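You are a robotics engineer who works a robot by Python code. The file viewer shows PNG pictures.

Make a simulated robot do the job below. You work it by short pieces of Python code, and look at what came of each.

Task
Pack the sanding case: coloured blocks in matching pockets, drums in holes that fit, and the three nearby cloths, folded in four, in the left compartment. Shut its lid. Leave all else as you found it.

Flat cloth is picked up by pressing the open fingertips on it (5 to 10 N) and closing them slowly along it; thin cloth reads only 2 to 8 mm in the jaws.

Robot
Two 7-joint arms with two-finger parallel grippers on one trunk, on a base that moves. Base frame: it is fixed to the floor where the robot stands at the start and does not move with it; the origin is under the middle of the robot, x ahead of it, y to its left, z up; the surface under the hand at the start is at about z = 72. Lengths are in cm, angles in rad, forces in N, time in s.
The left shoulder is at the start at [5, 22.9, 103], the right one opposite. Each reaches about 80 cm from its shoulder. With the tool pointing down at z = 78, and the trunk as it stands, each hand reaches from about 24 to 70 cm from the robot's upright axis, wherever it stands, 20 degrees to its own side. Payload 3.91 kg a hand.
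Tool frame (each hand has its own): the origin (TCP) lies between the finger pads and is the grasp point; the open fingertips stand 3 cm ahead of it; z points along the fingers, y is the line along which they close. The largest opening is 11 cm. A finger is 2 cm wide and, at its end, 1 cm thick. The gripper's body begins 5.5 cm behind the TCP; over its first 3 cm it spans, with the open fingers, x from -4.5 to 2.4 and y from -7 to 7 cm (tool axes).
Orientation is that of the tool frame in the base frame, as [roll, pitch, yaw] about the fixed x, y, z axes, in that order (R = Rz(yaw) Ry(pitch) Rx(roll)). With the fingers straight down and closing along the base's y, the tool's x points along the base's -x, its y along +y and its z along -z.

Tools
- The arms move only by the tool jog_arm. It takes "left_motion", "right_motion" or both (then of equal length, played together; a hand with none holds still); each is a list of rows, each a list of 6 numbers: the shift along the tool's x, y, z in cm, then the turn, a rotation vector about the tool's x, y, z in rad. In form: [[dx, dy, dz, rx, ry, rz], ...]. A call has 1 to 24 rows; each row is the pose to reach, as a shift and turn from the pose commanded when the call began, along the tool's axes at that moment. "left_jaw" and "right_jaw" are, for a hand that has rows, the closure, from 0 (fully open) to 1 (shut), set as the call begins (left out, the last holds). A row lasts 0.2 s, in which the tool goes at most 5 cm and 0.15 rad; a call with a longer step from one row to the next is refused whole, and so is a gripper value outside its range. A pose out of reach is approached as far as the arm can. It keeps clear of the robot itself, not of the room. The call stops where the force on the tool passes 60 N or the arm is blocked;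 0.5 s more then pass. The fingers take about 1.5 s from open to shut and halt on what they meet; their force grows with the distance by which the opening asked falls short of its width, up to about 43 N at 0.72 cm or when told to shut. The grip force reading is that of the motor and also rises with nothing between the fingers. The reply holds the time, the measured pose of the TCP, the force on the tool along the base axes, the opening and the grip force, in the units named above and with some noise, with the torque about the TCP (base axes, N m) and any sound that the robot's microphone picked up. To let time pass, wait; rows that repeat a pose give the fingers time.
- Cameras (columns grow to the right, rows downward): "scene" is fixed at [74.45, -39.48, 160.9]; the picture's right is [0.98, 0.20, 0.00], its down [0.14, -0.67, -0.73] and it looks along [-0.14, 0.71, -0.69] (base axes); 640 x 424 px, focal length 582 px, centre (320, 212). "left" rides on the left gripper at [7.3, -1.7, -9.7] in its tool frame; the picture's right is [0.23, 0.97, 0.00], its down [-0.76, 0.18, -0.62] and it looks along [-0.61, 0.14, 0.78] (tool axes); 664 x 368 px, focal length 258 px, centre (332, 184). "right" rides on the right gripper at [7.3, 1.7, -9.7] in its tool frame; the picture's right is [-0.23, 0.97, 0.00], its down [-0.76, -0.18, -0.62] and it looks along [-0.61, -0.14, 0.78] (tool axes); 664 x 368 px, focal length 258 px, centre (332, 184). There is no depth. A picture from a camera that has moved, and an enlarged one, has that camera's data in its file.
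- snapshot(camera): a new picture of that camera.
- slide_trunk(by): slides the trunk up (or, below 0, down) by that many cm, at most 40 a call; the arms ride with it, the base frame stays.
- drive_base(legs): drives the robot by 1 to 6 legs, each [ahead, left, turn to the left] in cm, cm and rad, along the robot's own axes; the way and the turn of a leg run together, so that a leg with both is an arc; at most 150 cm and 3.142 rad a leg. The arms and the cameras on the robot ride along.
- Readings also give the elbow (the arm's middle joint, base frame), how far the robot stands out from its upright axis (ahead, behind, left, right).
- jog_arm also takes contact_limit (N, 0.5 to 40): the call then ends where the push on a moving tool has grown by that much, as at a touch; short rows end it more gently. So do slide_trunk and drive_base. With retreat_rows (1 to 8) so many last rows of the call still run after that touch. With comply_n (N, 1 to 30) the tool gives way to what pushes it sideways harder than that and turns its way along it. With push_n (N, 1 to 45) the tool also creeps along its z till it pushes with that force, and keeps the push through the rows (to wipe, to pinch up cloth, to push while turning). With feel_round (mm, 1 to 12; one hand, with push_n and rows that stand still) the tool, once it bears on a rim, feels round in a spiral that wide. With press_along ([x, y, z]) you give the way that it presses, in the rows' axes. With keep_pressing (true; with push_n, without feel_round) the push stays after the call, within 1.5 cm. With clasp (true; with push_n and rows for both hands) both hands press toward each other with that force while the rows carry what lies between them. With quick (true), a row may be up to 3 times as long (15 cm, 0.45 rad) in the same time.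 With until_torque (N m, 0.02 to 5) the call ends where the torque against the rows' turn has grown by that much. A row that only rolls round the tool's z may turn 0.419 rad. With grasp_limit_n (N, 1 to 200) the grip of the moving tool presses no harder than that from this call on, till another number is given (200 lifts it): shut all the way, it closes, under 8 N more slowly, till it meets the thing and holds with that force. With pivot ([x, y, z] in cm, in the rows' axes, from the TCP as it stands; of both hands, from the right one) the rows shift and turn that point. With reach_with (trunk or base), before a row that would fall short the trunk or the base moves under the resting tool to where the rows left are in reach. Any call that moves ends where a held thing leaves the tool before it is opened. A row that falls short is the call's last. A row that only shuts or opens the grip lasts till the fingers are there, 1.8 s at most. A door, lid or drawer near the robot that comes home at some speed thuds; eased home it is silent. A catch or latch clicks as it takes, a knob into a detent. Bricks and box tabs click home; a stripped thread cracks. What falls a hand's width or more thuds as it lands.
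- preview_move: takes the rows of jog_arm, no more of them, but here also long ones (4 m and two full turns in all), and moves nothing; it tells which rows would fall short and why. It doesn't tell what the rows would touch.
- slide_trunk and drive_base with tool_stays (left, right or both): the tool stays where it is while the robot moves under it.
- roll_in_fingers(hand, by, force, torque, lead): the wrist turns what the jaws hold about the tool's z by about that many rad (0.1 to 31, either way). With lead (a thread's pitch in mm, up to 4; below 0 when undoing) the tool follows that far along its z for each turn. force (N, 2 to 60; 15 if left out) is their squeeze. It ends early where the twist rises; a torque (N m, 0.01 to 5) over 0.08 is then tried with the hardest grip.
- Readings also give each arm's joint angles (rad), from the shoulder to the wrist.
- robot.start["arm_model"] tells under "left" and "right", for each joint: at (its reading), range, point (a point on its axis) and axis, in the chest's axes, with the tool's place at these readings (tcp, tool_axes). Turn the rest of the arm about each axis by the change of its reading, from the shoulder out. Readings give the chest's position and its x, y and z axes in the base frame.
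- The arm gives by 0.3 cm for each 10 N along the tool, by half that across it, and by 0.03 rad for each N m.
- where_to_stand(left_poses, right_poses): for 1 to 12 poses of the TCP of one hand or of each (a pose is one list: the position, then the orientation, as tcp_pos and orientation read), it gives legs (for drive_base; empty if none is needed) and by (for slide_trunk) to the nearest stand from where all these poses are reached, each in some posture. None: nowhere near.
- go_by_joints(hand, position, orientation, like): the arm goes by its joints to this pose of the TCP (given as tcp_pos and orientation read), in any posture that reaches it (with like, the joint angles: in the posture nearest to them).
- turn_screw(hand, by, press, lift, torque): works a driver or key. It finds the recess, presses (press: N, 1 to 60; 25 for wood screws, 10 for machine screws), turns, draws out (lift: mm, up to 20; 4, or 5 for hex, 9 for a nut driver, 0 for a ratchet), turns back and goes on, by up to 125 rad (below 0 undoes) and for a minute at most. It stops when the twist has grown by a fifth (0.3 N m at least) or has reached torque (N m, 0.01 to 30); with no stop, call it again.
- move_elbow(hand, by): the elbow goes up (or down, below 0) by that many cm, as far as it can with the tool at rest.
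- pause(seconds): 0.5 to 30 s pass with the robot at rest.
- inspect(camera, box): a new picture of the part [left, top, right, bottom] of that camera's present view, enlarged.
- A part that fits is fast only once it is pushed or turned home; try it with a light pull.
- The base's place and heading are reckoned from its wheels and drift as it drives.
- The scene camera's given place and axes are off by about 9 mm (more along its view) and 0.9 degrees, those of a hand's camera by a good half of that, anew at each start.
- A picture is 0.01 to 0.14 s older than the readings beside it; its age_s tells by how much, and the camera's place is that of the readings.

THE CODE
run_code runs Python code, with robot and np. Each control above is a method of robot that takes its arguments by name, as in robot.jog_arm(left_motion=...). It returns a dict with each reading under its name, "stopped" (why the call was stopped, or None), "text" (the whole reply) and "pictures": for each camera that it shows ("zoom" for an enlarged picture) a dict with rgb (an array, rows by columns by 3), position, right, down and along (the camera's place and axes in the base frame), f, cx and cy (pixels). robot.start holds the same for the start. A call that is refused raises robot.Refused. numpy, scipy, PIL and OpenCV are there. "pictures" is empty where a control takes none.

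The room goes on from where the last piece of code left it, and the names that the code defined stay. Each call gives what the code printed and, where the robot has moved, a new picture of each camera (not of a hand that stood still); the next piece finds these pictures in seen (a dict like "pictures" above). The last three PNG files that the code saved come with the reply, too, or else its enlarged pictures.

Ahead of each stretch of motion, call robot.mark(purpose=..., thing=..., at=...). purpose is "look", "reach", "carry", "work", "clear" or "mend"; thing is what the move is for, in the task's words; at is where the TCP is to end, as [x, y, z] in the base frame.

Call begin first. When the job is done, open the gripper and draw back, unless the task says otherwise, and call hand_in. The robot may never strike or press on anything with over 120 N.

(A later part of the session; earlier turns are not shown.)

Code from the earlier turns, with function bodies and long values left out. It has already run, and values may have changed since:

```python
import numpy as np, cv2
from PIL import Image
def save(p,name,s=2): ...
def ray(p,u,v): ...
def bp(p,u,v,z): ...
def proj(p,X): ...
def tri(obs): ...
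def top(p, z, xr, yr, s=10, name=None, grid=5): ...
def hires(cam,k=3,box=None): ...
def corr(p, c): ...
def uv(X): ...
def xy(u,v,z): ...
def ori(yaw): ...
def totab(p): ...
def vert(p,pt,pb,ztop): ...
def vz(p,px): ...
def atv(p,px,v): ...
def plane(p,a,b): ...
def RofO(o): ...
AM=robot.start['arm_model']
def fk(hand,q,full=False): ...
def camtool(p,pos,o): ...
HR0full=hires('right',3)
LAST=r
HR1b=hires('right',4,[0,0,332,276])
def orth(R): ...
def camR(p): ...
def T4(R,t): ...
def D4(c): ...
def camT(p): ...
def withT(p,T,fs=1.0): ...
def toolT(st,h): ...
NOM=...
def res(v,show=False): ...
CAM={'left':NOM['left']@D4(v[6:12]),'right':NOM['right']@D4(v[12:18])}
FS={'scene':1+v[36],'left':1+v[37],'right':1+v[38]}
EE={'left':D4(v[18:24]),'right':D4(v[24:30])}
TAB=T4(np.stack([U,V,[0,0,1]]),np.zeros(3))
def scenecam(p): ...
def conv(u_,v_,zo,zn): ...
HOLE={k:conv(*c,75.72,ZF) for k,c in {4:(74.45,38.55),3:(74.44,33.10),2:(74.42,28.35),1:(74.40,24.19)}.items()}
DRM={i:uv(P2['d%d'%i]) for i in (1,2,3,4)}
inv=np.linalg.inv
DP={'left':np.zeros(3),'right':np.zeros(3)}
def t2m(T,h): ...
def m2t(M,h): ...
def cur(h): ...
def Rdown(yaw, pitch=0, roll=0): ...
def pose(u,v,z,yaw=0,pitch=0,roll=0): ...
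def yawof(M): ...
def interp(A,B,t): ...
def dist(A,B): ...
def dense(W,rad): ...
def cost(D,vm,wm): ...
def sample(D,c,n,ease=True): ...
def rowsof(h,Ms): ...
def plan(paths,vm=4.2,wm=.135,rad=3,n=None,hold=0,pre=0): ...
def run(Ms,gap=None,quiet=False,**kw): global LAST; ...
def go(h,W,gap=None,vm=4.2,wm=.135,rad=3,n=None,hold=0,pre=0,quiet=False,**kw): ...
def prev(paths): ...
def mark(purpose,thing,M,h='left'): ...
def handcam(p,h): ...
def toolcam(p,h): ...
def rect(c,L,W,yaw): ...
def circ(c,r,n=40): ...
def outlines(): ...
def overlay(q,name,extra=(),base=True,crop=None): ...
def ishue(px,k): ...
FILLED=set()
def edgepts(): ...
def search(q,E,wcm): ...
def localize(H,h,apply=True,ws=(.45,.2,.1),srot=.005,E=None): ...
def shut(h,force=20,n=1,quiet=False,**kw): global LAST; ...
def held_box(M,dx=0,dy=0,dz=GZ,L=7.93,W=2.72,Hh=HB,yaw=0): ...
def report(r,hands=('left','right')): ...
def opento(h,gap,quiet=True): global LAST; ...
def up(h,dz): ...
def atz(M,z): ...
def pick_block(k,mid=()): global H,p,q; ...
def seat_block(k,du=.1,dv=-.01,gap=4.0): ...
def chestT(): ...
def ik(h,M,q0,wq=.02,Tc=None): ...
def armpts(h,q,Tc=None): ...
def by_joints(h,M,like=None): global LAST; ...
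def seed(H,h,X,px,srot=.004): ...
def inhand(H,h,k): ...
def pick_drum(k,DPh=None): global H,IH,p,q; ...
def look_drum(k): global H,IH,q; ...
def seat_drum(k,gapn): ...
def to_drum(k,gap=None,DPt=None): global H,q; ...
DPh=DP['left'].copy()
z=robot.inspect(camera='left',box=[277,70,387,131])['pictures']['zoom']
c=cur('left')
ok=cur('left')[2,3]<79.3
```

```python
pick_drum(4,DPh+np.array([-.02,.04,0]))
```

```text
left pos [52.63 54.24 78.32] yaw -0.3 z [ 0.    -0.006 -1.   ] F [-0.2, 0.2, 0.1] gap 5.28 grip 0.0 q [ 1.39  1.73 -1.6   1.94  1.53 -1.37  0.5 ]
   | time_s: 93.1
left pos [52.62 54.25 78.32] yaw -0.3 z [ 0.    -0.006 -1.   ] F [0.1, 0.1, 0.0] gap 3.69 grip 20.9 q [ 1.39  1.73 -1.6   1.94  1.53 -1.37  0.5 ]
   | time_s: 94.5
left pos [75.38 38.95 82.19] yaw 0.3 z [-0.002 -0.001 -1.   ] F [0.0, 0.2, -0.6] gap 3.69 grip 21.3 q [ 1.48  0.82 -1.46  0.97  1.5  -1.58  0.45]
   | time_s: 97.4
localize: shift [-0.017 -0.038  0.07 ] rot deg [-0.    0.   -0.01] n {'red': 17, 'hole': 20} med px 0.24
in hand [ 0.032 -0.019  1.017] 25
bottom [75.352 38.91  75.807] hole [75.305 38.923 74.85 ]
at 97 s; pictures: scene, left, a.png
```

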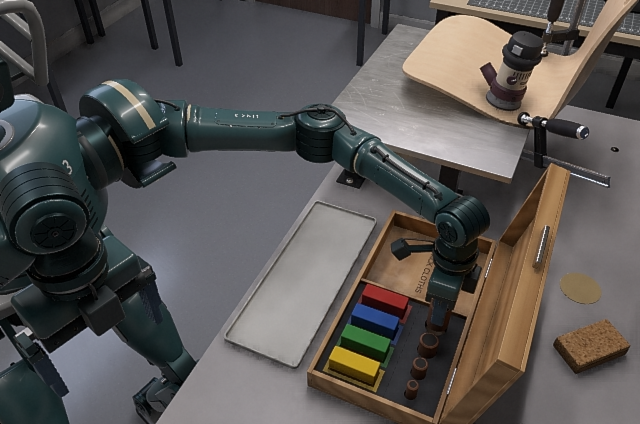

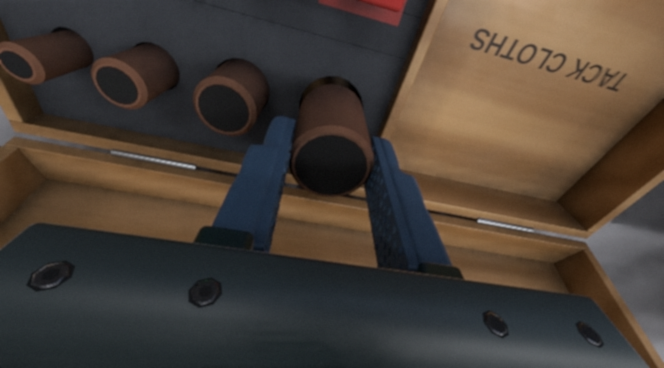

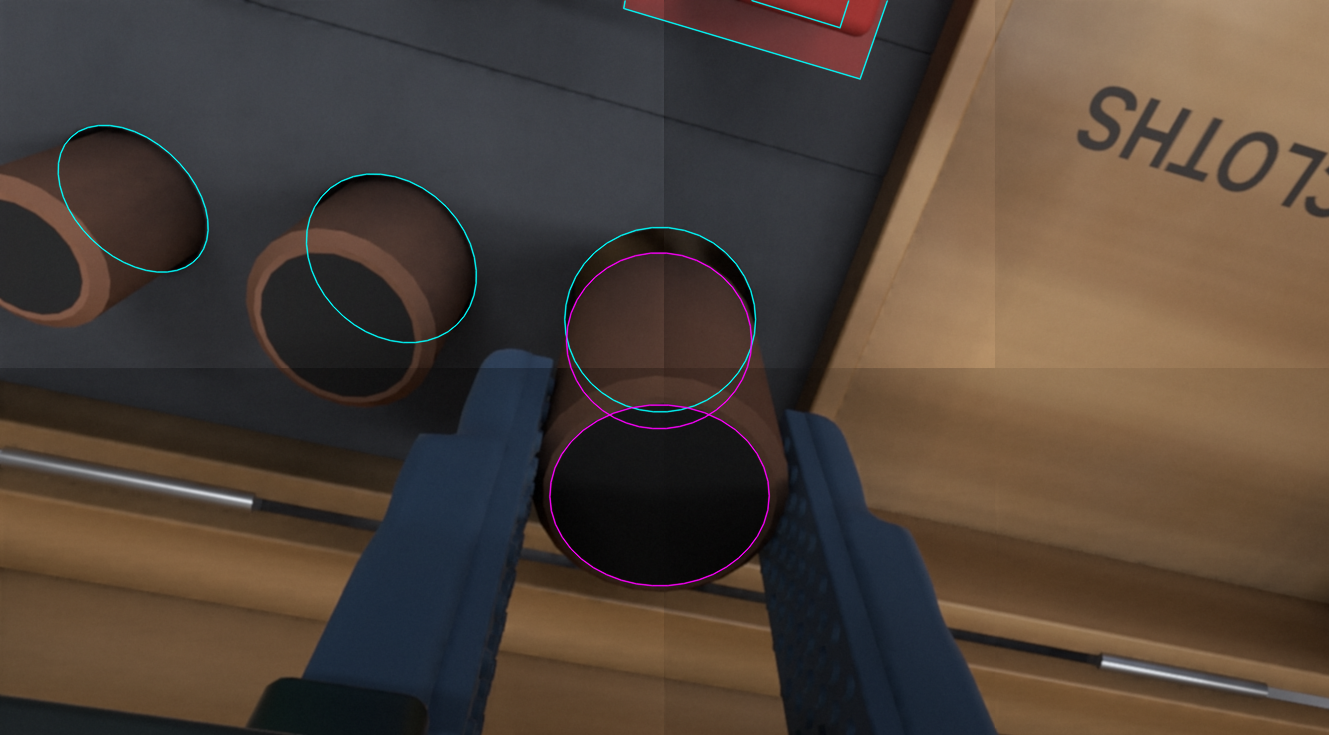

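```python
p=HOLE[4];u_,v_=p[0]+IH[0]-.07,p[1]-IH[1]
go('left',[pose(u_,v_,81.9),pose(u_,v_,78.5)],vm=.6,rad=.1,contact_limit=5)
ok=cur('left')[2,3]<79.3;print(ok)
if ok:
    mark('clear','drum',up('left',5));opento('left',4.5);FILLED.add(4)
# side table from the two right-hand views
R0=withT(HR0full,TAB@camT(HR0full)@inv(NOM['right'])@EE['right']@CAM['right'],FS['right'])
HR1full=hires('right',3);R1=handcam(HR1full,'right')
top(R0,71.6,(0,110),(-100,25),9,'a.png',10);top(R1,71.6,(0,110),(-100,25),9,'b.png',10)
```

```text
left pos [75.24 38.93 79.13] yaw -0.2 z [-0.002 -0.001 -1.   ] F [0.3, -0.1, 0.3] gap 3.69 grip 21.0 q [ 1.42  0.82 -1.46  0.96  1.49 -1.52  0.44]
   | time_s: 99.7 stopped in row 8 (left hand): the force on the tool changed by as much as was asked; the commanded pose now li
True
at 100 s; pictures: scene, left, a.png, b.png
```

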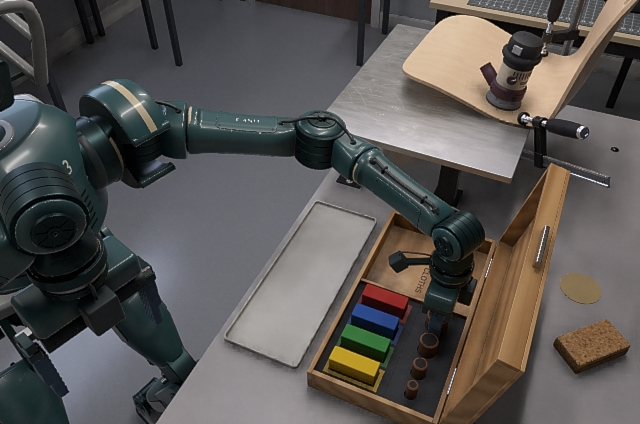

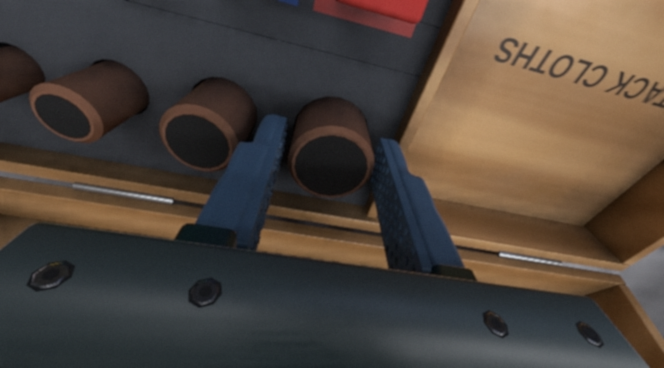

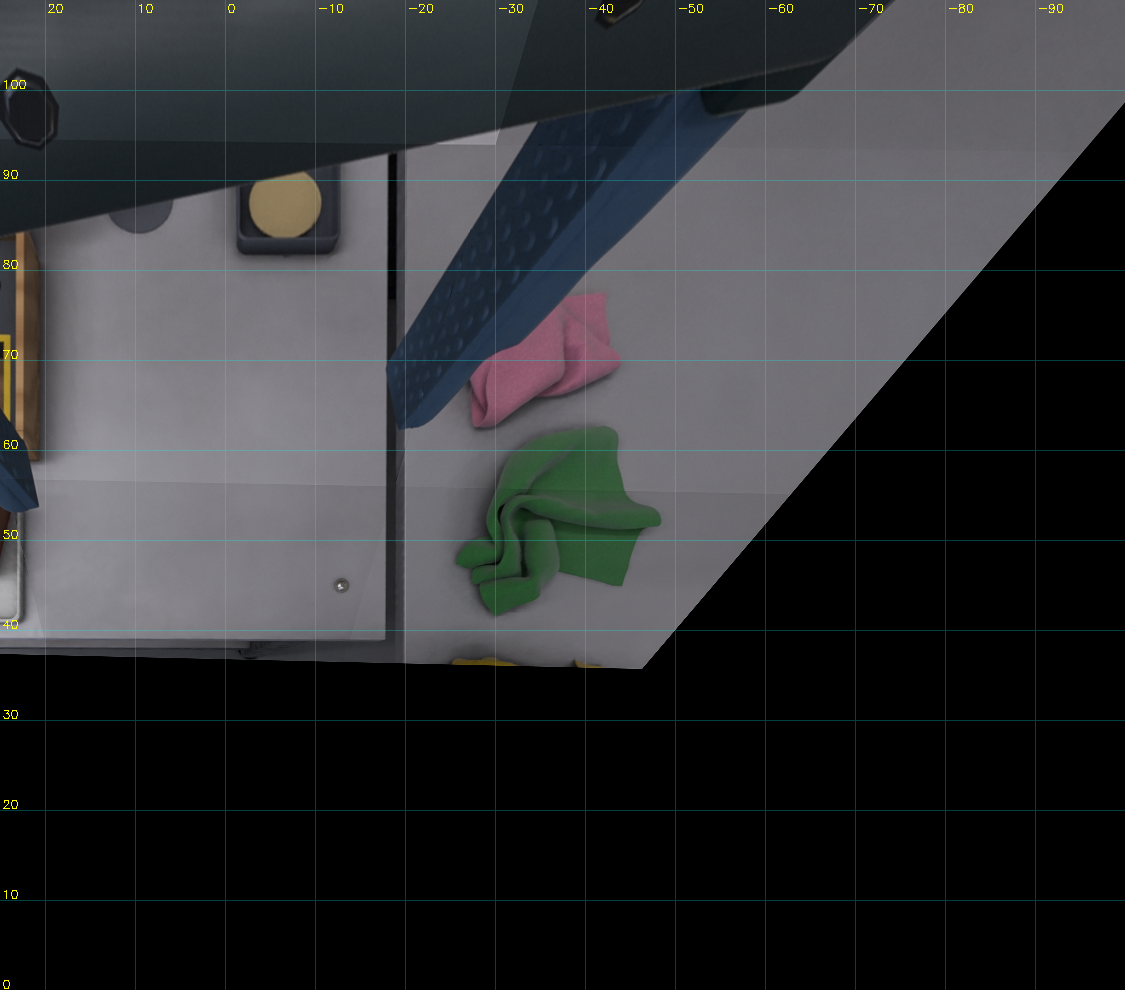

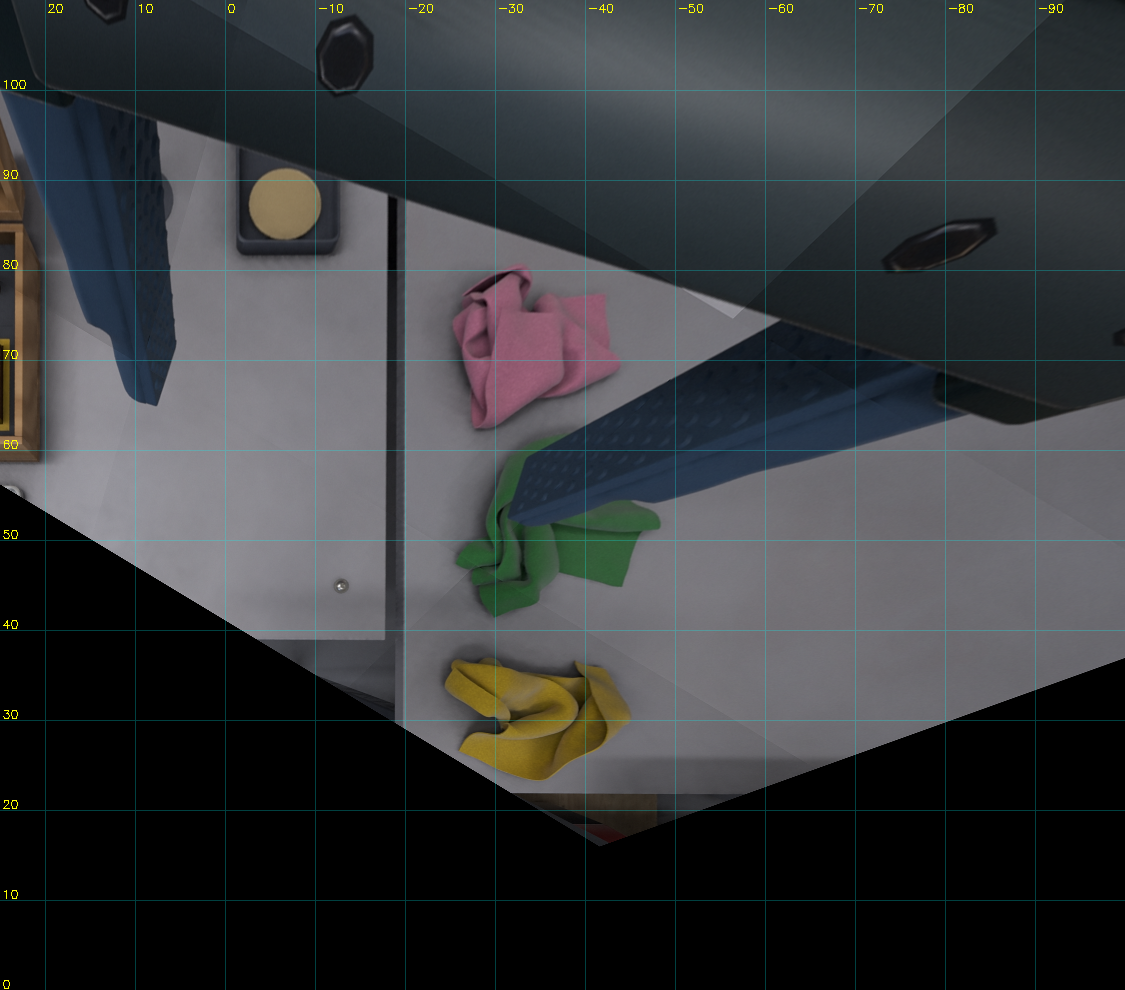

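```python
def Rzx(z,x):
    z=np.array(z,float);z/=np.linalg.norm(z);x=np.array(x,float);x-=z*(x@z);x/=np.linalg.norm(x);return np.stack([x,np.cross(z,x),z],1)
def posezx(p,z,x): return T4(Rzx(z,x),p)
def chain(h,Ms,q0,dz=0,wq=.02):
    Tc=chestT();Tc[2,3]+=dz;q=np.array(q0,float)
    for M in Ms:
        q,e=ik(h,M,q,wq,Tc);print('  ',np.round(M[:3,3]),'q',np.round(q,2),'err %.2f'%e,'elbow',np.round(armpts(h,q,Tc)[1]))
    return q
qr=np.array(LAST['right_joint angles']);print(qr,cur('right')[:3,3],AM['right']['range'])
print('same wrist');chain('right',[pose(46,-42,92,-55),pose(46,-42,74.6,-55),pose(50,-14,105,-90),pose(58,-14,76,-90)],qr)
qf=qr.copy();qf[4]+=np.pi;qf[5]*=-1;qf[6]+=np.pi
print('flipped');qq=chain('right',[pose(46,-42,92,-55),pose(46,-42,74.6,-55),pose(48,-20,105,20),pose(50,-14,105,90),pose(58,-14,76,90),pose(44,-14,76,90)],qf)
ql=np.array(LAST['left_joint angles'])
print('left');chain('left',[pose(60,38,92,-30),posezx([55,25,95],[0,-1,-1],[0,1,-1]),posezx([52,25,95],[0,-1,0],[0,0,-1]),posezx([52,10,92],[0,-1,0],[0,0,-1]),posezx([50,14,100],[0,-1,-1],[0,1,-1]),pose(50,14,105,-90),pose(58,14,76,-90),pose(44,14,76,-90)],ql)
```

```text
[ 1.944  0.328 -1.265  1.511 -1.215  2.002 -1.827] [ 45.692  -1.485 108.921] [[-1.15192, 2.96706], [-0.40143, 2.56563], [-2.56563, 2.56563], [0.03491, 2.51327], [-2.86234, 2.86234], [-2.00713, 2.00713], [-3.00197, 3.00197]]
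same wrist
   [ 46. -42.  92.] q [ 1.69  0.95 -1.51  1.12 -1.58  1.74 -2.32] err 0.00 elbow [ 17. -36. 106.]
   [ 46. -42.  75.] q [ 1.38  0.94 -1.57  1.1  -1.6   1.37 -2.33] err 0.00 elbow [ 17. -36.  99.]
   [ 50. -14. 105.] q [ 1.97  0.55 -1.52  1.4  -1.27  1.88 -0.97] err 0.00 elbow [ 25. -28. 114.]
   [ 58. -14.  76.] q [ 1.5   0.39 -1.73  1.16 -1.56  1.37 -1.11] err 0.00 elbow [ 31. -25. 101.]
flipped
   [ 46. -42.  92.] q [ 1.69  0.95 -1.51  1.12  1.56 -1.74  0.82] err 0.00 elbow [ 17. -36. 106.]
   [ 46. -42.  75.] q [ 1.38  0.94 -1.57  1.1   1.54 -1.37  0.81] err 0.00 elbow [ 17. -36.  99.]
   [ 48. -20. 105.] q [ 1.89  0.68 -1.38  1.42  1.77 -1.98  0.15] err 0.00 elbow [ 23. -31. 111.]
   [ 50. -14. 105.] q [ 1.85  0.53 -1.33  1.39  1.76 -1.99 -0.95] err 0.00 elbow [ 27. -28. 111.]
   [ 58. -14.  76.] q [ 1.4   0.39 -1.56  1.14  1.45 -1.46 -1.12] err 0.00 elbow [ 30. -25.  98.]
   [ 44. -14.  76.] q [ 1.37  0.78 -1.58  1.85  1.39 -1.46 -0.8 ] err 0.00 elbow [ 21. -33.  98.]
left
   [60. 38. 92.] q [ 1.59  1.2  -1.35  1.8   1.64 -1.81  0.38] err 0.00 elbow [ 41.  59. 104.]
   [55. 25. 95.] q [ 1.37  1.31 -1.16  2.02  2.06 -1.13 -0.62] err 0.00 elbow [ 38.  62. 102.]
   [52. 25. 95.] q [-0.01  0.89  0.15  2.09  2.27 -1.   -1.06] err 0.00 elbow [29. 59. 84.]
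   [52. 10. 92.] q [ 0.33  0.59 -0.33  2.05  1.78 -0.82 -0.84] err 0.00 elbow [35. 49. 79.]
   [ 50.  14. 100.] q [ 1.07  0.73 -0.55  2.11  1.62 -1.54 -0.06] err 0.00 elbow [47. 49. 93.]
   [ 50.  14. 105.] q [ 1.84  0.49 -1.24  1.69  1.9  -1.99  0.04] err 0.00 elbow [ 49.  41. 111.]
   [58. 14. 76.] q [ 1.39  0.55 -1.57  1.59  1.42 -1.48 -0.22] err 0.00 elbow [50. 42. 98.]
   [44. 14. 76.] q [ 1.34  0.57 -1.61  2.07  1.33 -1.53  0.24] err 0.00 elbow [50. 43. 97.]
at 100 s; pictures: none, as the robot has not moved
```

```python
M=pose(45,-44,92,125);qb,e=ik('right',M,np.array([1.69,.95,-1.51,1.12,1.56,-1.74,-2.3]));print(qb,e)
ok=True
for t in np.linspace(0,1,7):
    A=armpts('right',qr+(qb-qr)*t);print('  ',np.round(A[1],0),np.round(A[2],0),np.round(A[3],1));ok&=A[3][2]>88
assert ok
ML=pose(56,33,94,-50);mark('clear','drum',ML)
go('left',[atz(cur('left'),85),ML],rad=3)
mark('reach','green cloth',pose(45,-44,75,125),'right')
by_joints('right',M,qb)
HG1=hires('right',2);Image.fromarray(HG1['rgb']).save('a.png')
```

```text
[ 1.694  0.962 -1.512  1.067  1.556 -1.745 -2.389] 4.124458689483744e-06
   [ 30. -23. 115.] [ 46.  -1. 128.] [ 45.7  -1.5 108.7]
   [ 28. -26. 113.] [ 49.  -8. 126.] [ 48.7   5.8 113.1]
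   [ 26. -29. 112.] [ 50. -15. 124.] [ 56.8   2.6 123.9]
   [ 24. -31. 110.] [ 51. -23. 121.] [ 66.5 -14.  128. ]
   [ 22. -33. 108.] [ 50. -30. 118.] [ 68.9 -34.5 118.3]
   [ 19. -35. 107.] [ 48. -37. 114.] [ 60.  -45.4 101.7]
   [ 17. -36. 106.] [ 45. -44. 111.] [ 45.1 -44.   91.9]
left pos [55.97 32.98 93.95] yaw -50.1 z [ 0.006  0.004 -1.   ] F [-0.7, -0.5, -0.4] gap 4.47 grip 0.0 q [ 1.6   1.13 -1.29  1.94  1.7  -1.86  0.26]
   | time_s: 102.6
right pos [ 44.99 -43.97  91.97] yaw 124.9 z [-0.003 -0.001 -1.   ] F [-1.0, 0.8, -0.6] gap 11.0 grip 0.1 q [ 1.67  0.96 -1.46  1.07  1.53 -1.77 -2.39]
   | time_s: 107.9
at 108 s; pictures: scene, right, left, a.png
```

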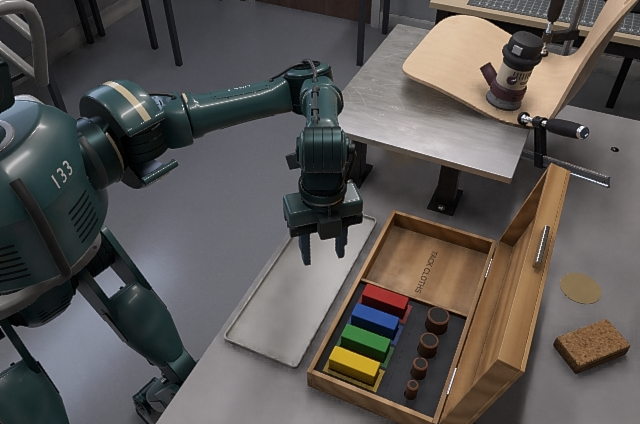

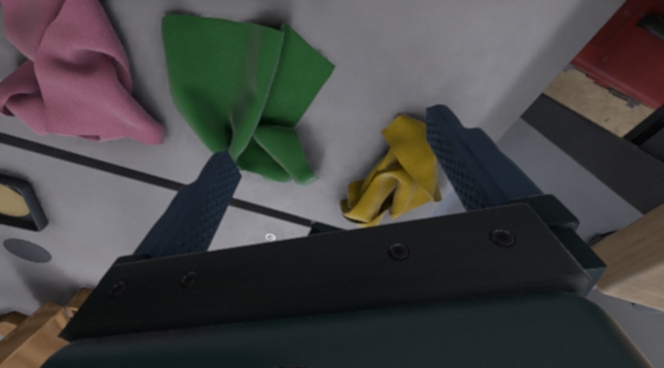

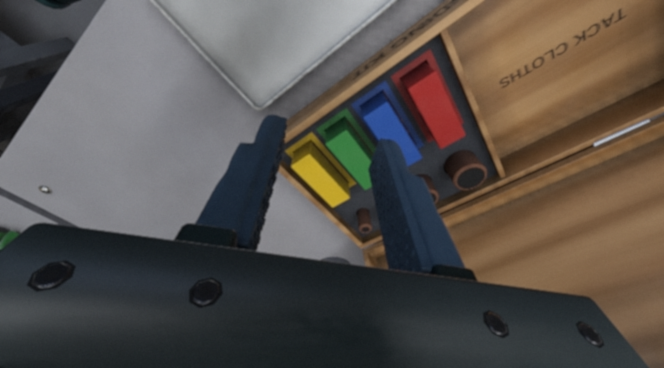

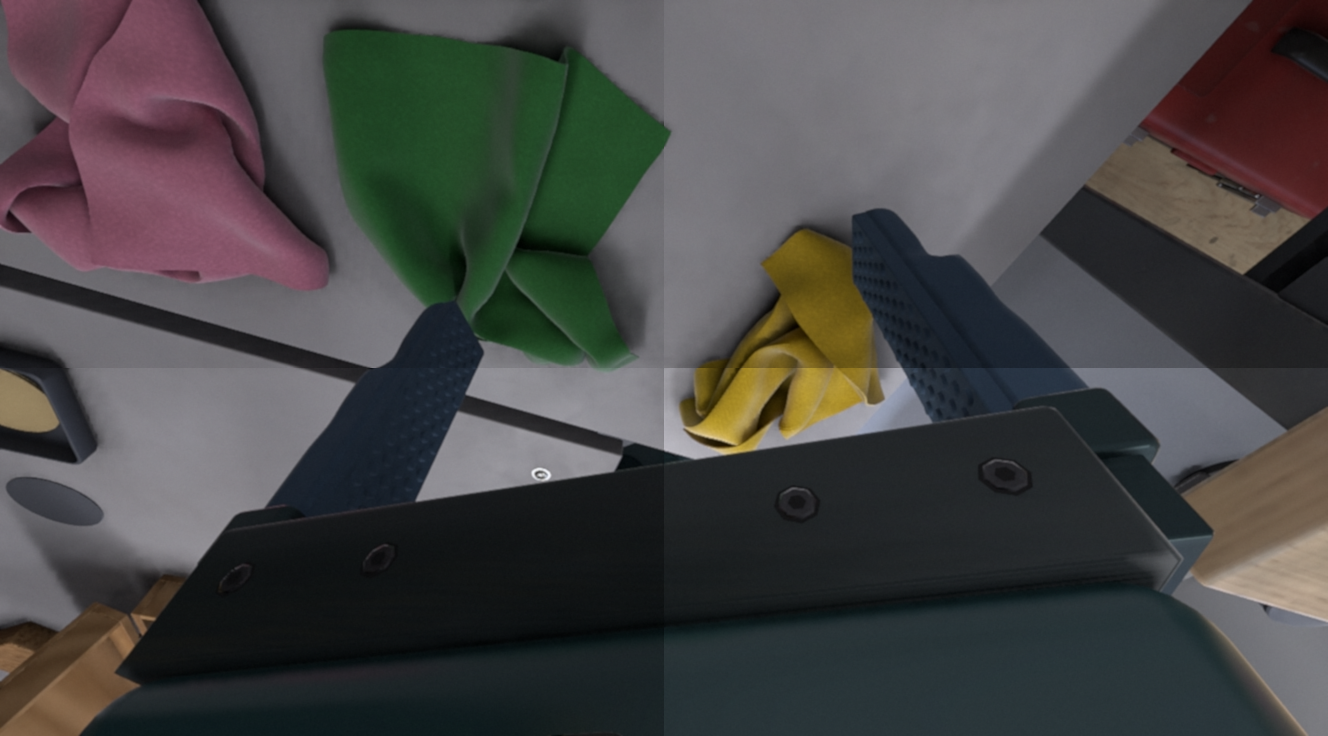

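```python
HG1=hires('right',4,[100,0,432,276]);Image.fromarray(HG1['rgb']).save('a.png')
HG1r=hires('right',4,[415,0,664,368]);Image.fromarray(HG1r['rgb']).save('b.png')
qG=handcam(HG1,'right');qGr=handcam(HG1r,'right');R1b=handcam(HR1b,'right')
print(tri([(qG,(669*2-400),131*2),(R1b,634,600)]))
print(tri([(qG,(541*2-400),474*2),(R1b,1093,283)]))
print(tri([(qG,(761*2-400),264*2),(R1b,552,423)]))
for z in (0,30,50,72,90): print(z,bp(qGr,1195*2-1660,580*2,z))
```

```text
(array([ 44.555, -44.103,  71.585]), [0.22395479237825872, 0.22395479237825716])
(array([ 44.562, -13.097,  71.289]), [0.3497572965074653, 0.349757296507478])
(array([ 36.282, -38.922,  71.716]), [0.3415769509592092, 0.34157695095921103])
0 [-205.888   45.811    0.   ]
30 [-131.062   17.242   30.   ]
50 [-81.178  -1.804  50.   ]
72 [-26.306 -22.755  72.   ]
90 [ 18.59  -39.896  90.   ]
at 108 s; pictures: a.png, b.png
```

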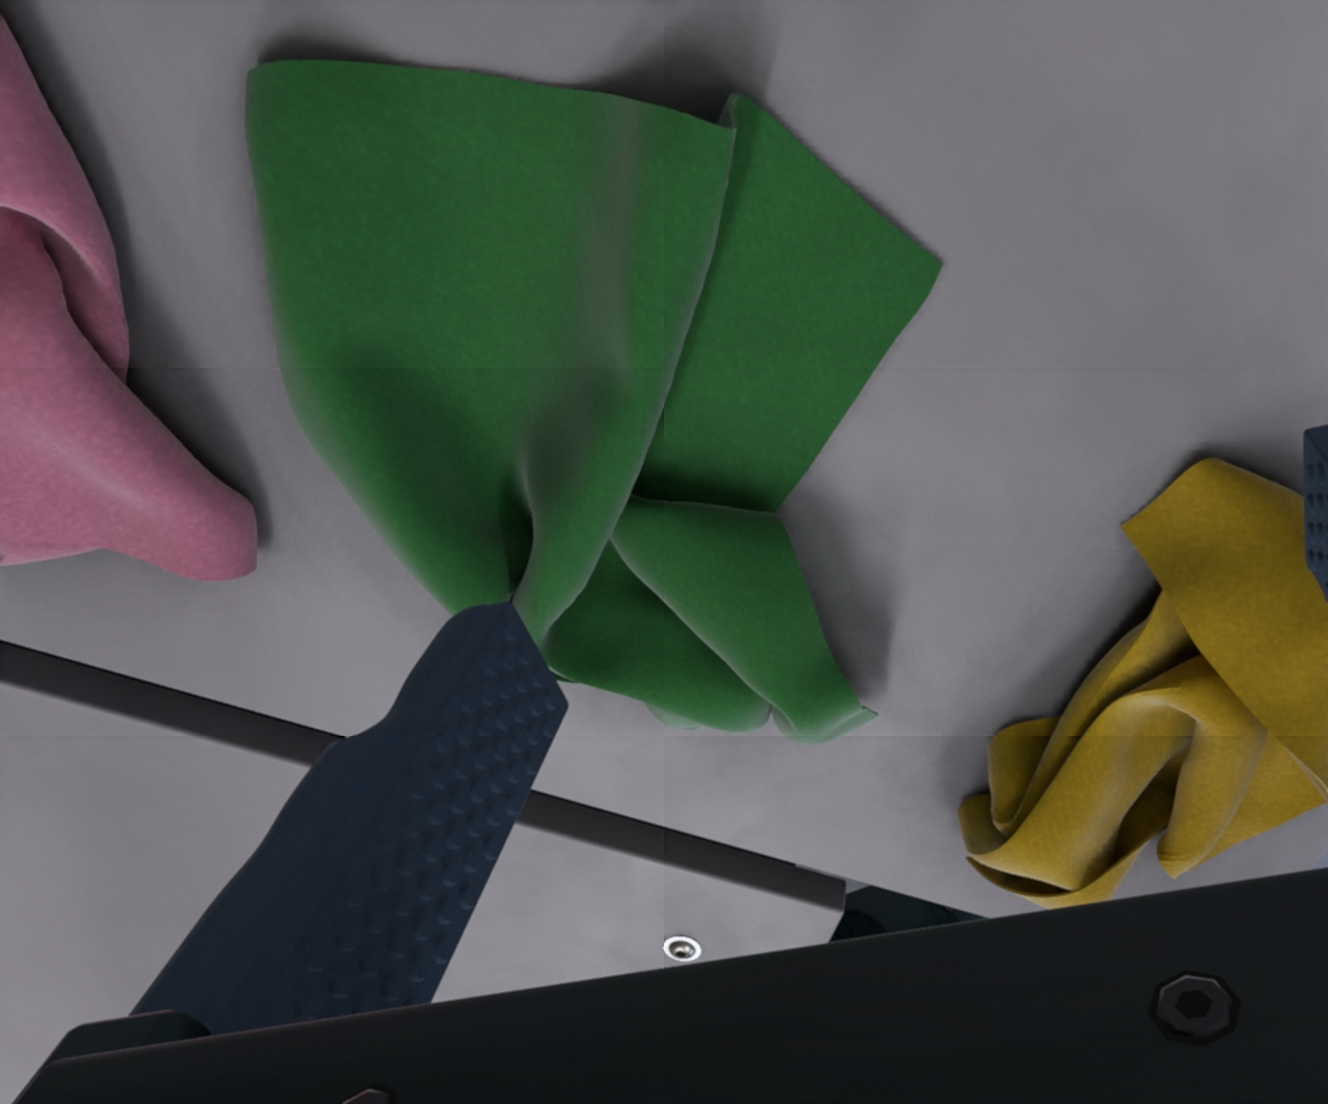

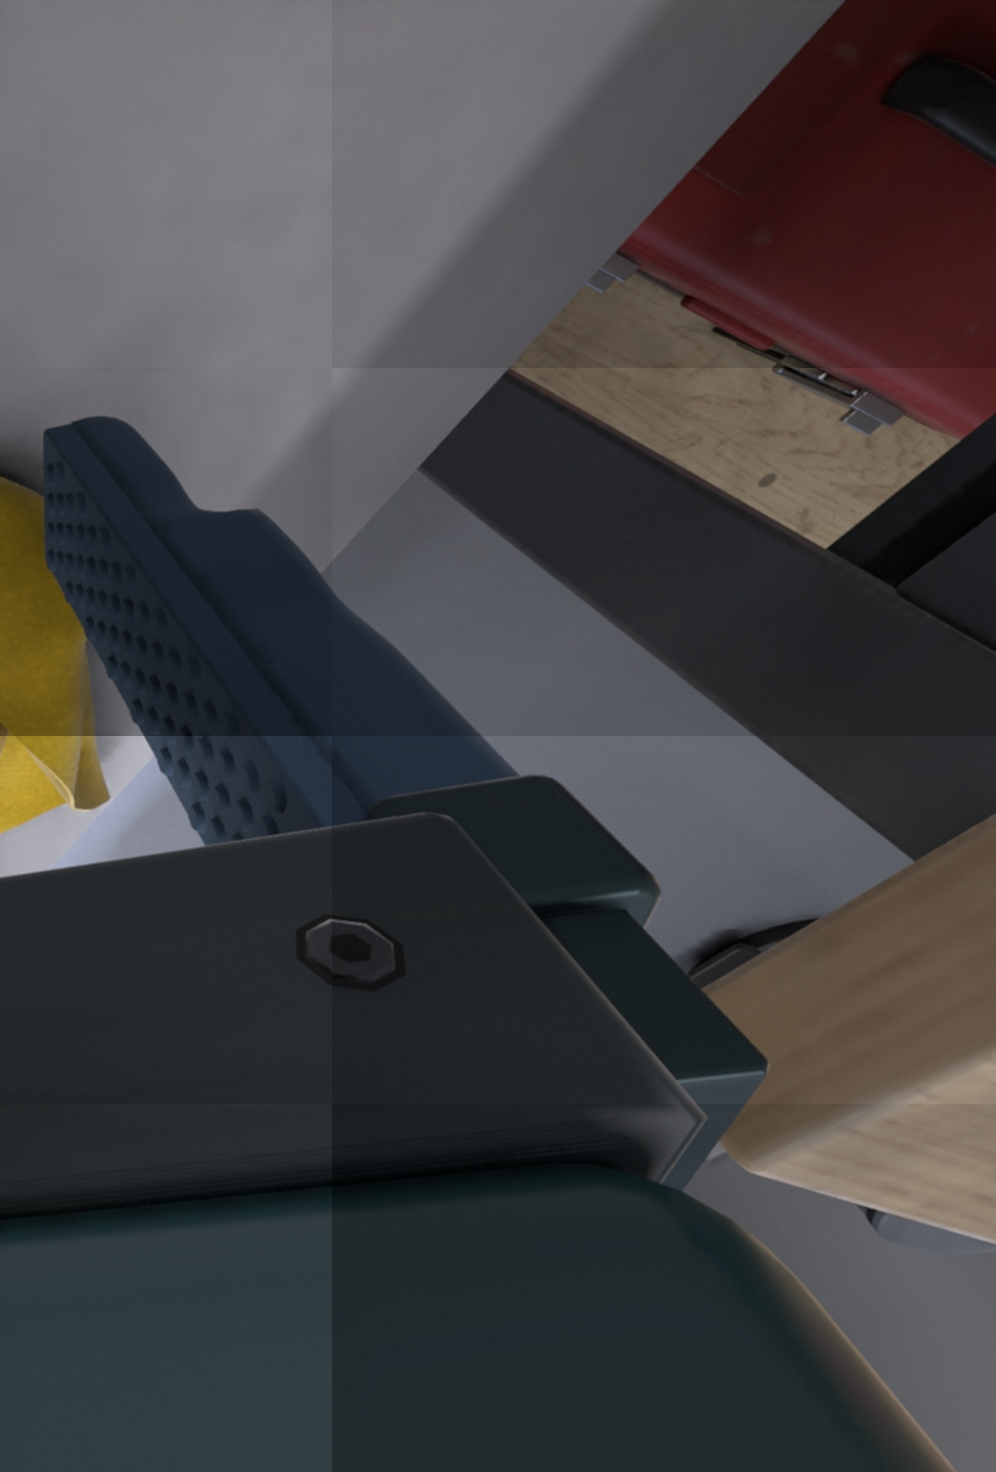

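```python
print(qGr['position'])
for px in ((420,467),(912,857),(510,372),(996,650),(750,1170),(996,1025),(700,990),(996,815),(996,1243),(830,547),(996,410)):
    o,d=ray(qGr,*px);print(px,'az %.1f'%np.degrees(np.arctan2(d[1],d[0])),'dz/du %.3f'%(d[2]/d[0]),'dz/dv %.3f'%(d[2]/d[1]))
# red box and shelf in the earlier view
for px in ((0,160),(100,238),(72,76),(108,20),(0,80),(225,40)):
    o,d=ray(R1b,*px);print(px,o,'az %.1f'%np.degrees(np.arctan2(d[1],d[0])),'dz/du %.3f'%(d[2]/d[0]),'dz/dv %.3f'%(d[2]/d[1]))
top(qG,71.6,(20,80),(-60,-10),18,'a.png',5)
```

```text
[ 47.367 -50.883 101.538]
(420, 467) az 171.8 dz/du 1.131 dz/dv -7.833
(912, 857) az 171.0 dz/du 0.510 dz/dv -3.211
(510, 372) az 178.6 dz/du 1.125 dz/dv -47.116
(996, 650) az 178.2 dz/du 0.592 dz/dv -18.932
(750, 1170) az 159.4 dz/du 0.390 dz/dv -1.038
(996, 1025) az 168.4 dz/du 0.401 dz/dv -1.960
(700, 990) az 162.5 dz/du 0.509 dz/dv -1.608
(996, 815) az 173.7 dz/du 0.504 dz/dv -4.563
(996, 1243) az 163.6 dz/du 0.301 dz/dv -1.023
(830, 547) az 178.6 dz/du 0.729 dz/dv -29.321
(996, 410) az -174.6 dz/du 0.730 dz/dv 7.782
(0, 160) [ 39.631   2.582 118.442] az -112.9 dz/du 2.189 dz/dv 0.925
(100, 238) [ 39.631   2.582 118.442] az -109.5 dz/du 2.616 dz/dv 0.927
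(72, 76) [ 39.631   2.582 118.442] az -115.4 dz/du 2.210 dz/dv 1.047
(108, 20) [ 39.631   2.582 118.442] az -117.2 dz/du 2.198 dz/dv 1.130
(0, 80) [ 39.631   2.582 118.442] az -115.5 dz/du 2.073 dz/dv 0.990
(225, 40) [ 39.631   2.582 118.442] az -116.0 dz/du 2.506 dz/dv 1.222
at 108 s; pictures: a.png
```

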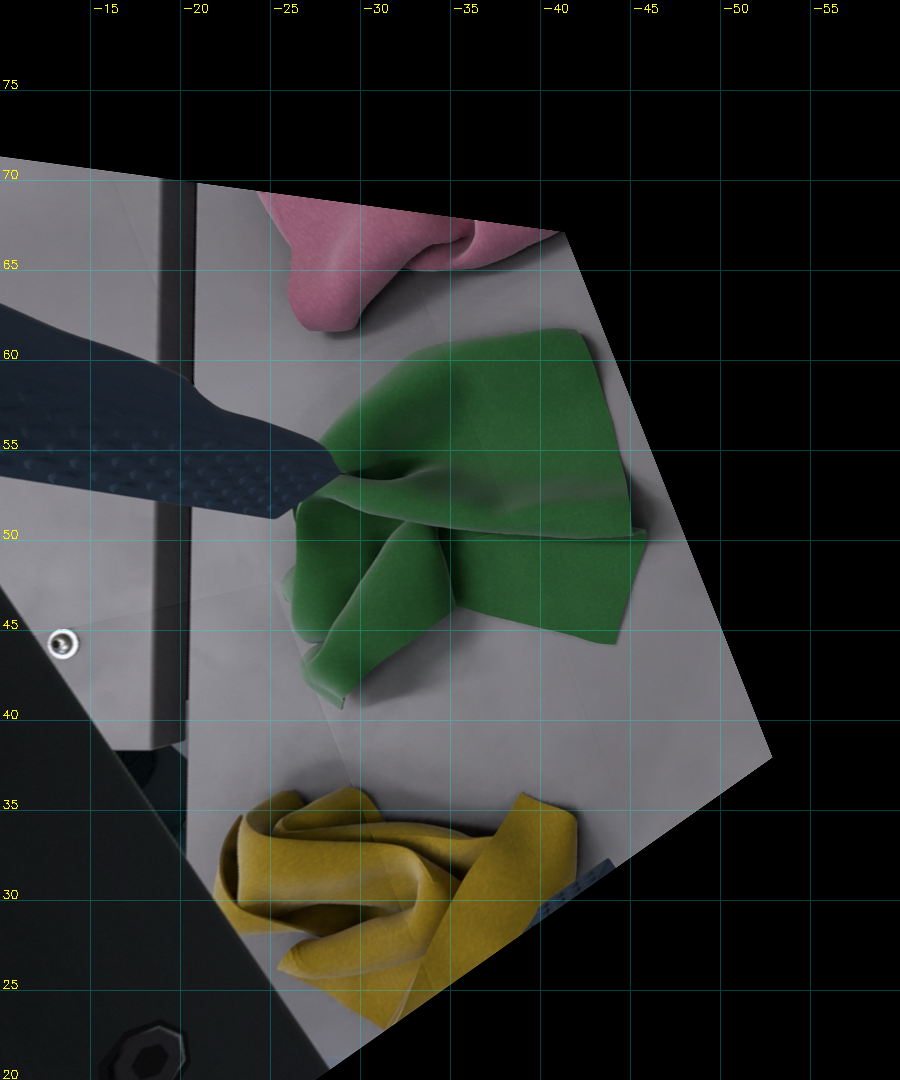

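```python
ZT=71.6
A=np.array([44.3,-44.2]);dg=np.radians(30.5);c=A+2.6*np.array([np.cos(dg),np.sin(dg)])
Mp=pose(c[0],c[1],ZT+3,120.5);mark('reach','green cloth',Mp,'right')
LAST=robot.slide_trunk(by=8,tool_stays='right');report(LAST);print(LAST['right_elbow'],LAST['chest position'])
prev({'right':[atz(Mp,80),Mp]})
go('right',[atz(Mp,79.5),atz(Mp,ZT+3+1.0)],gap=3.2,vm=3,rad=2);print(LAST['right_elbow'])
H=hires('right',3,[111,0,554,245]);q=handcam(H,'right');Image.fromarray(H['rgb']).save('a.png')
```

```text
left pos [ 55.98  32.93 101.84] yaw -50.0 z [ 0.004  0.003 -1.   ] F [-0.6, -0.1, -0.3] gap 4.47 grip 0.0 q [ 1.64  1.13 -1.34  1.94  1.71 -1.84  0.26]
right pos [ 45.02 -43.98  91.98] yaw 125.1 z [-0.001  0.    -1.   ] F [-1.1, 0.9, -0.7] gap 11.0 grip 0.1 q [ 1.49  0.98 -1.45  1.11  1.51 -1.61 -2.38]
   | time_s: 109.8
[8.61, -39.2, 110.0] [11.18, 13.96, 111.23]
every row is in reach
right pos [ 46.54 -42.88  75.59] yaw 120.4 z [ 0.004  0.001 -1.   ] F [-1.0, 0.8, -0.5] gap 3.22 grip 0.0 q [ 1.21  0.82 -1.49  0.88  1.5  -1.27 -2.36]
   | time_s: 111.6
[12.41, -37.4, 103.38]
at 112 s; pictures: scene, right, left, a.png
```

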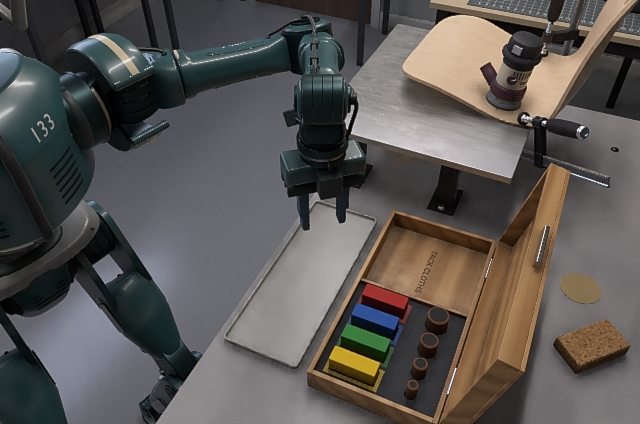

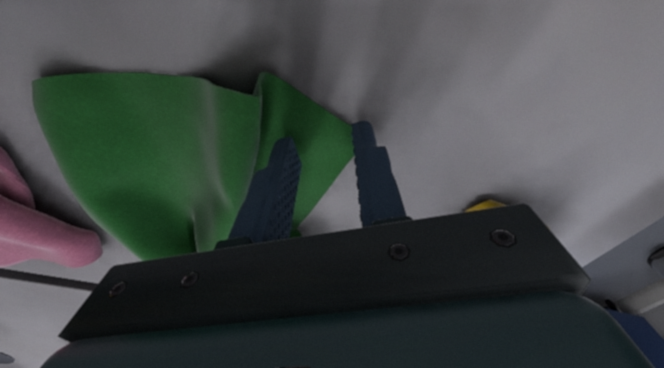

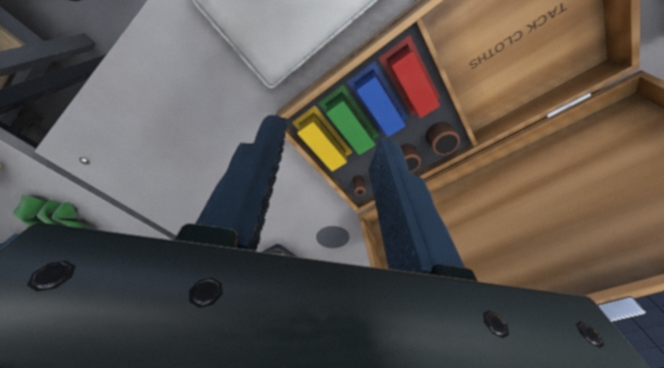

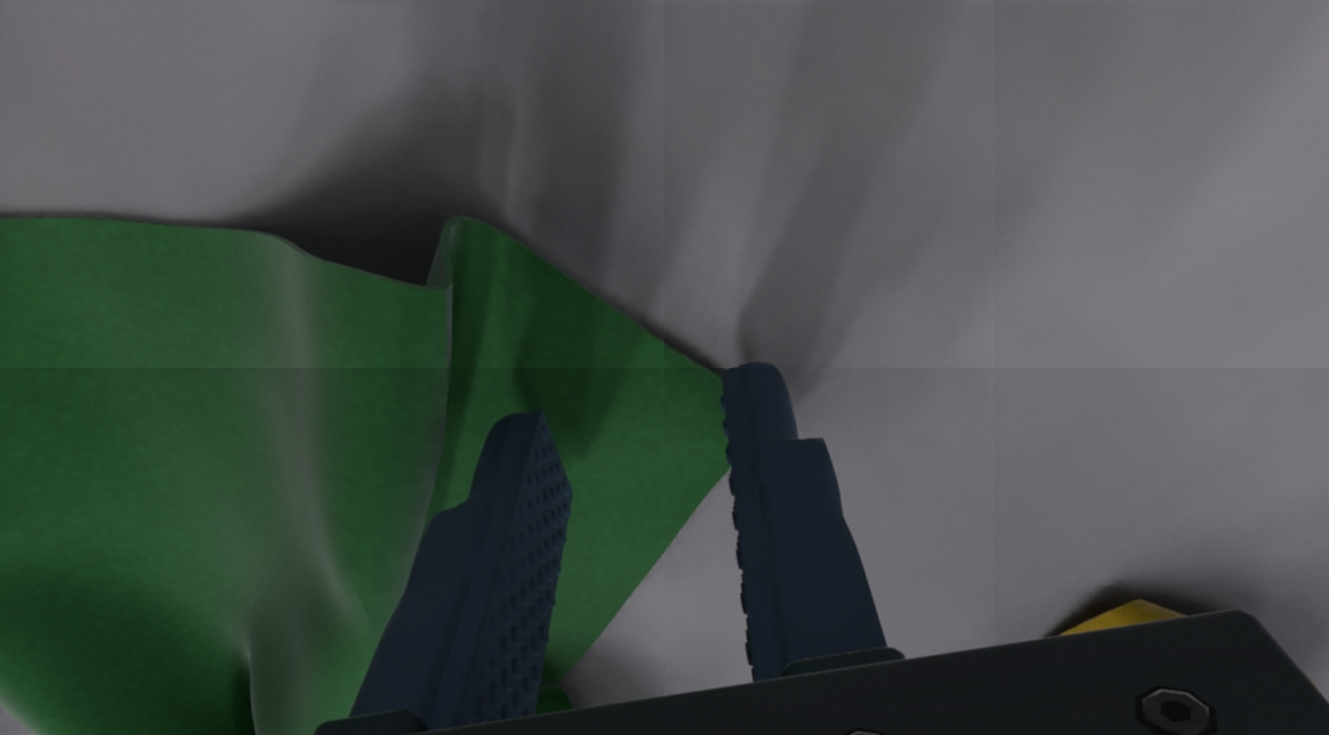

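```python
def press(h,n=7,rows=4,**kw):
    global LAST
    LAST=robot.jog_arm(**{h+'_motion':[[0]*6]*rows},push_n=n,**kw);report(LAST,[h]);return LAST
mark('work','green cloth',Mp,'right')
press('right',7,rows=5)
```

```text
right pos [ 46.57 -42.91  74.96] yaw 120.3 z [ 0.003 -0.001 -1.   ] F [-2.2, 1.8, 8.9] gap 3.22 grip 0.6 q [ 1.2   0.81 -1.49  0.85  1.5  -1.26 -2.37]
   | time_s: 112.8
at 113 s; pictures: scene, right
```

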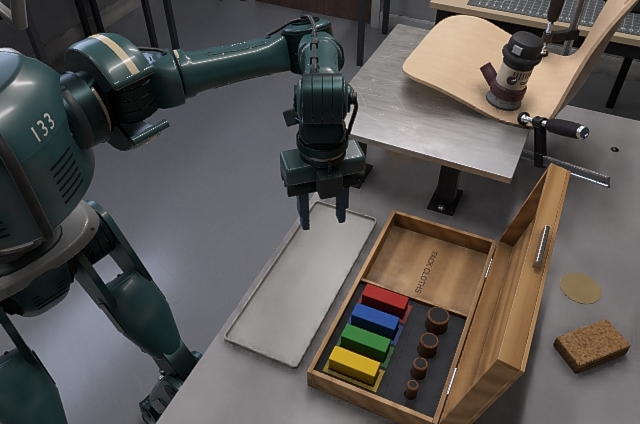

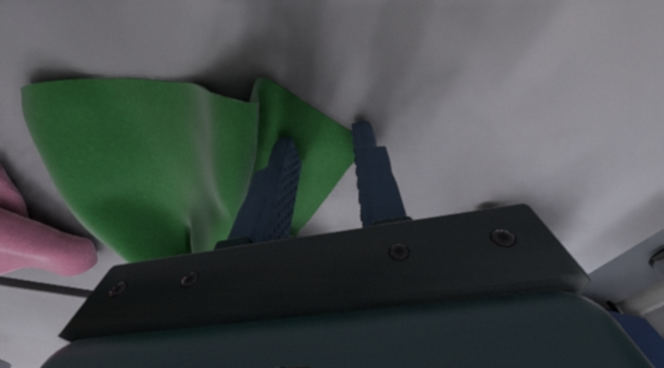

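```python
LAST=robot.jog_arm(right_motion=[[0]*6]*7,right_jaw=1.0,push_n=7,grasp_limit_n=30);report(LAST,['right'])
H=hires('right',4,[166,30,498,214]);Image.fromarray(H['rgb']).save('a.png')
```

```text
right pos [ 46.62 -42.89  74.95] yaw 120.1 z [ 0.008 -0.002 -1.   ] F [-1.2, 0.8, 7.9] gap 0.23 grip 26.9 q [ 1.2   0.81 -1.48  0.86  1.5  -1.25 -2.36]
   | time_s: 115.6
at 116 s; pictures: scene, right, a.png
```

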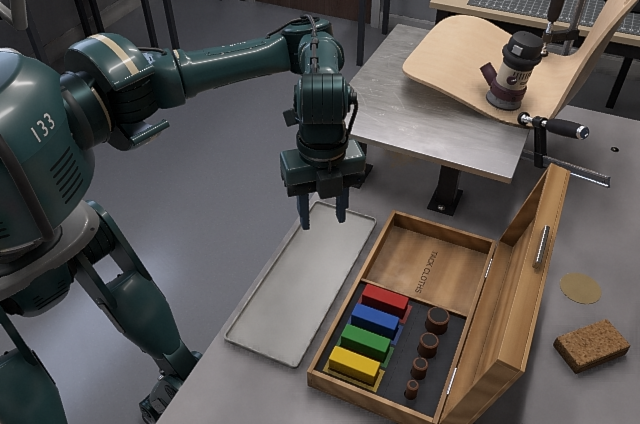

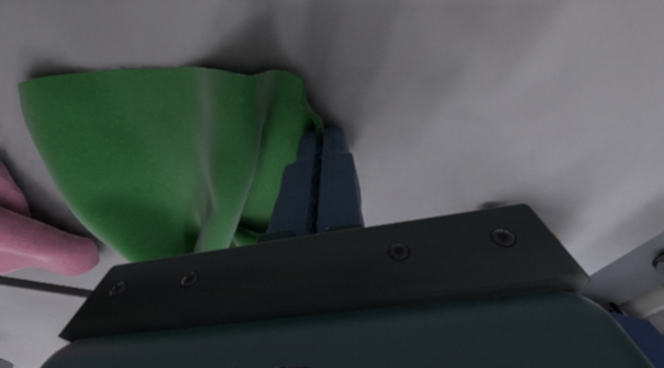

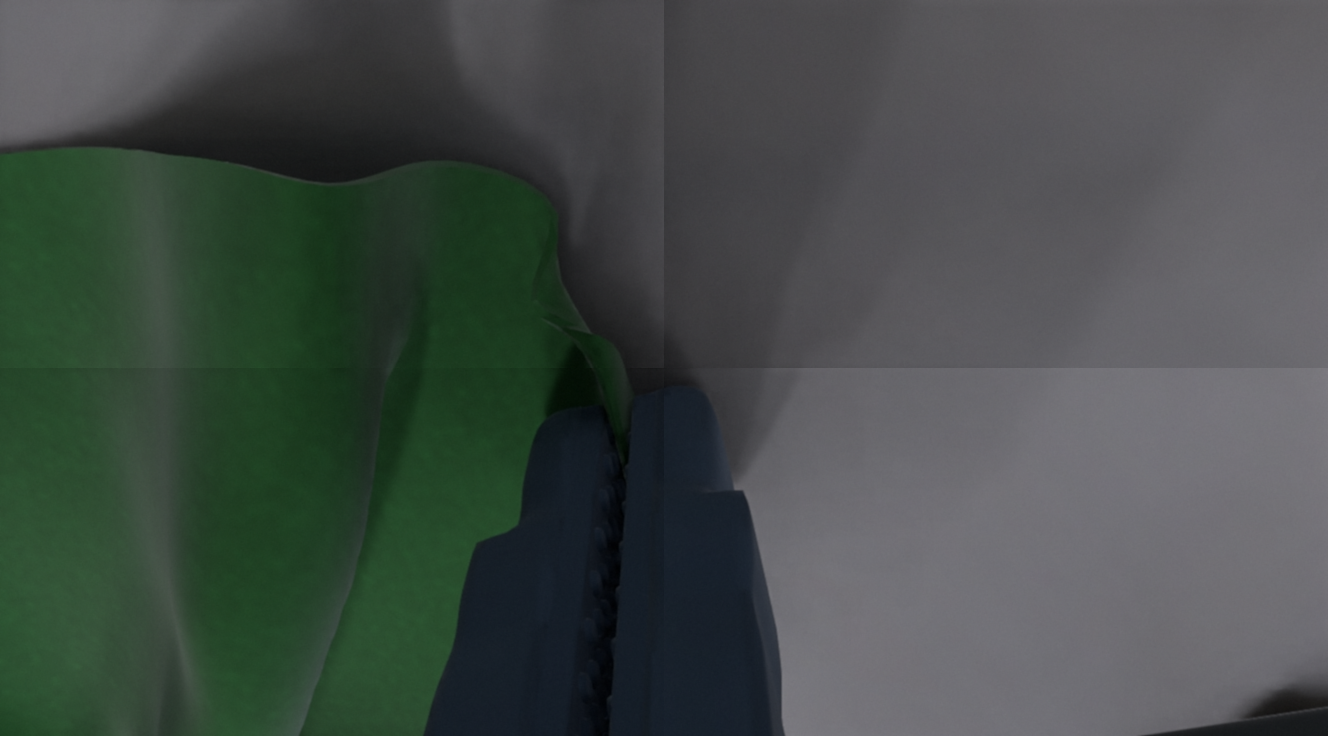

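```python
def tilt(u,v,z,yaw,pitch): return pose(u,v,z,yaw,pitch)
WR=[pose(47,-42,84,120),pose(49,-36,108,115),pose(51,-22,115,100),pose(52,-2,115,90)]
WL=[pose(54,28,98,-90,45)];print(WL[0])
prev({'right':WR});prev({'left':WL})
mark('carry','green cloth',WR[-1],'right')
Ms=plan({'right':WR,'left':WL},vm=3.6,rad=6);print(len(Ms['right']))
r=run(Ms);print(LAST['right_elbow'],LAST['left_elbow'],LAST['chest position'])
```

```text
[[-0.     1.     0.    54.   ]
 [ 0.707  0.    -0.707 28.   ]
 [-0.707  0.    -0.707 98.   ]
 [ 0.     0.     0.     1.   ]]
every row is in reach
every row is in reach
21
right pos [ 52.02  -2.02 114.55] yaw 90.3 z [-0.009 -0.001 -1.   ] F [-1.0, 0.6, -0.8] gap 0.23 grip 26.8 q [ 2.09  0.24 -1.64  1.25  2.04 -1.78 -0.84]
left pos [54.04 27.95 97.96] yaw -90.1 z [-0.002 -0.707 -0.708] F [-0.9, -0.3, -0.1] gap 4.47 grip 0.1 q [ 1.31  1.44 -1.28  2.06  2.08 -1.02 -0.79]
   | time_s: 120.2
[24.91, -26.2, 126.29] [46.9, 55.1, 110.32] [11.19, 13.97, 111.28]
at 120 s; pictures: scene, right, left
```

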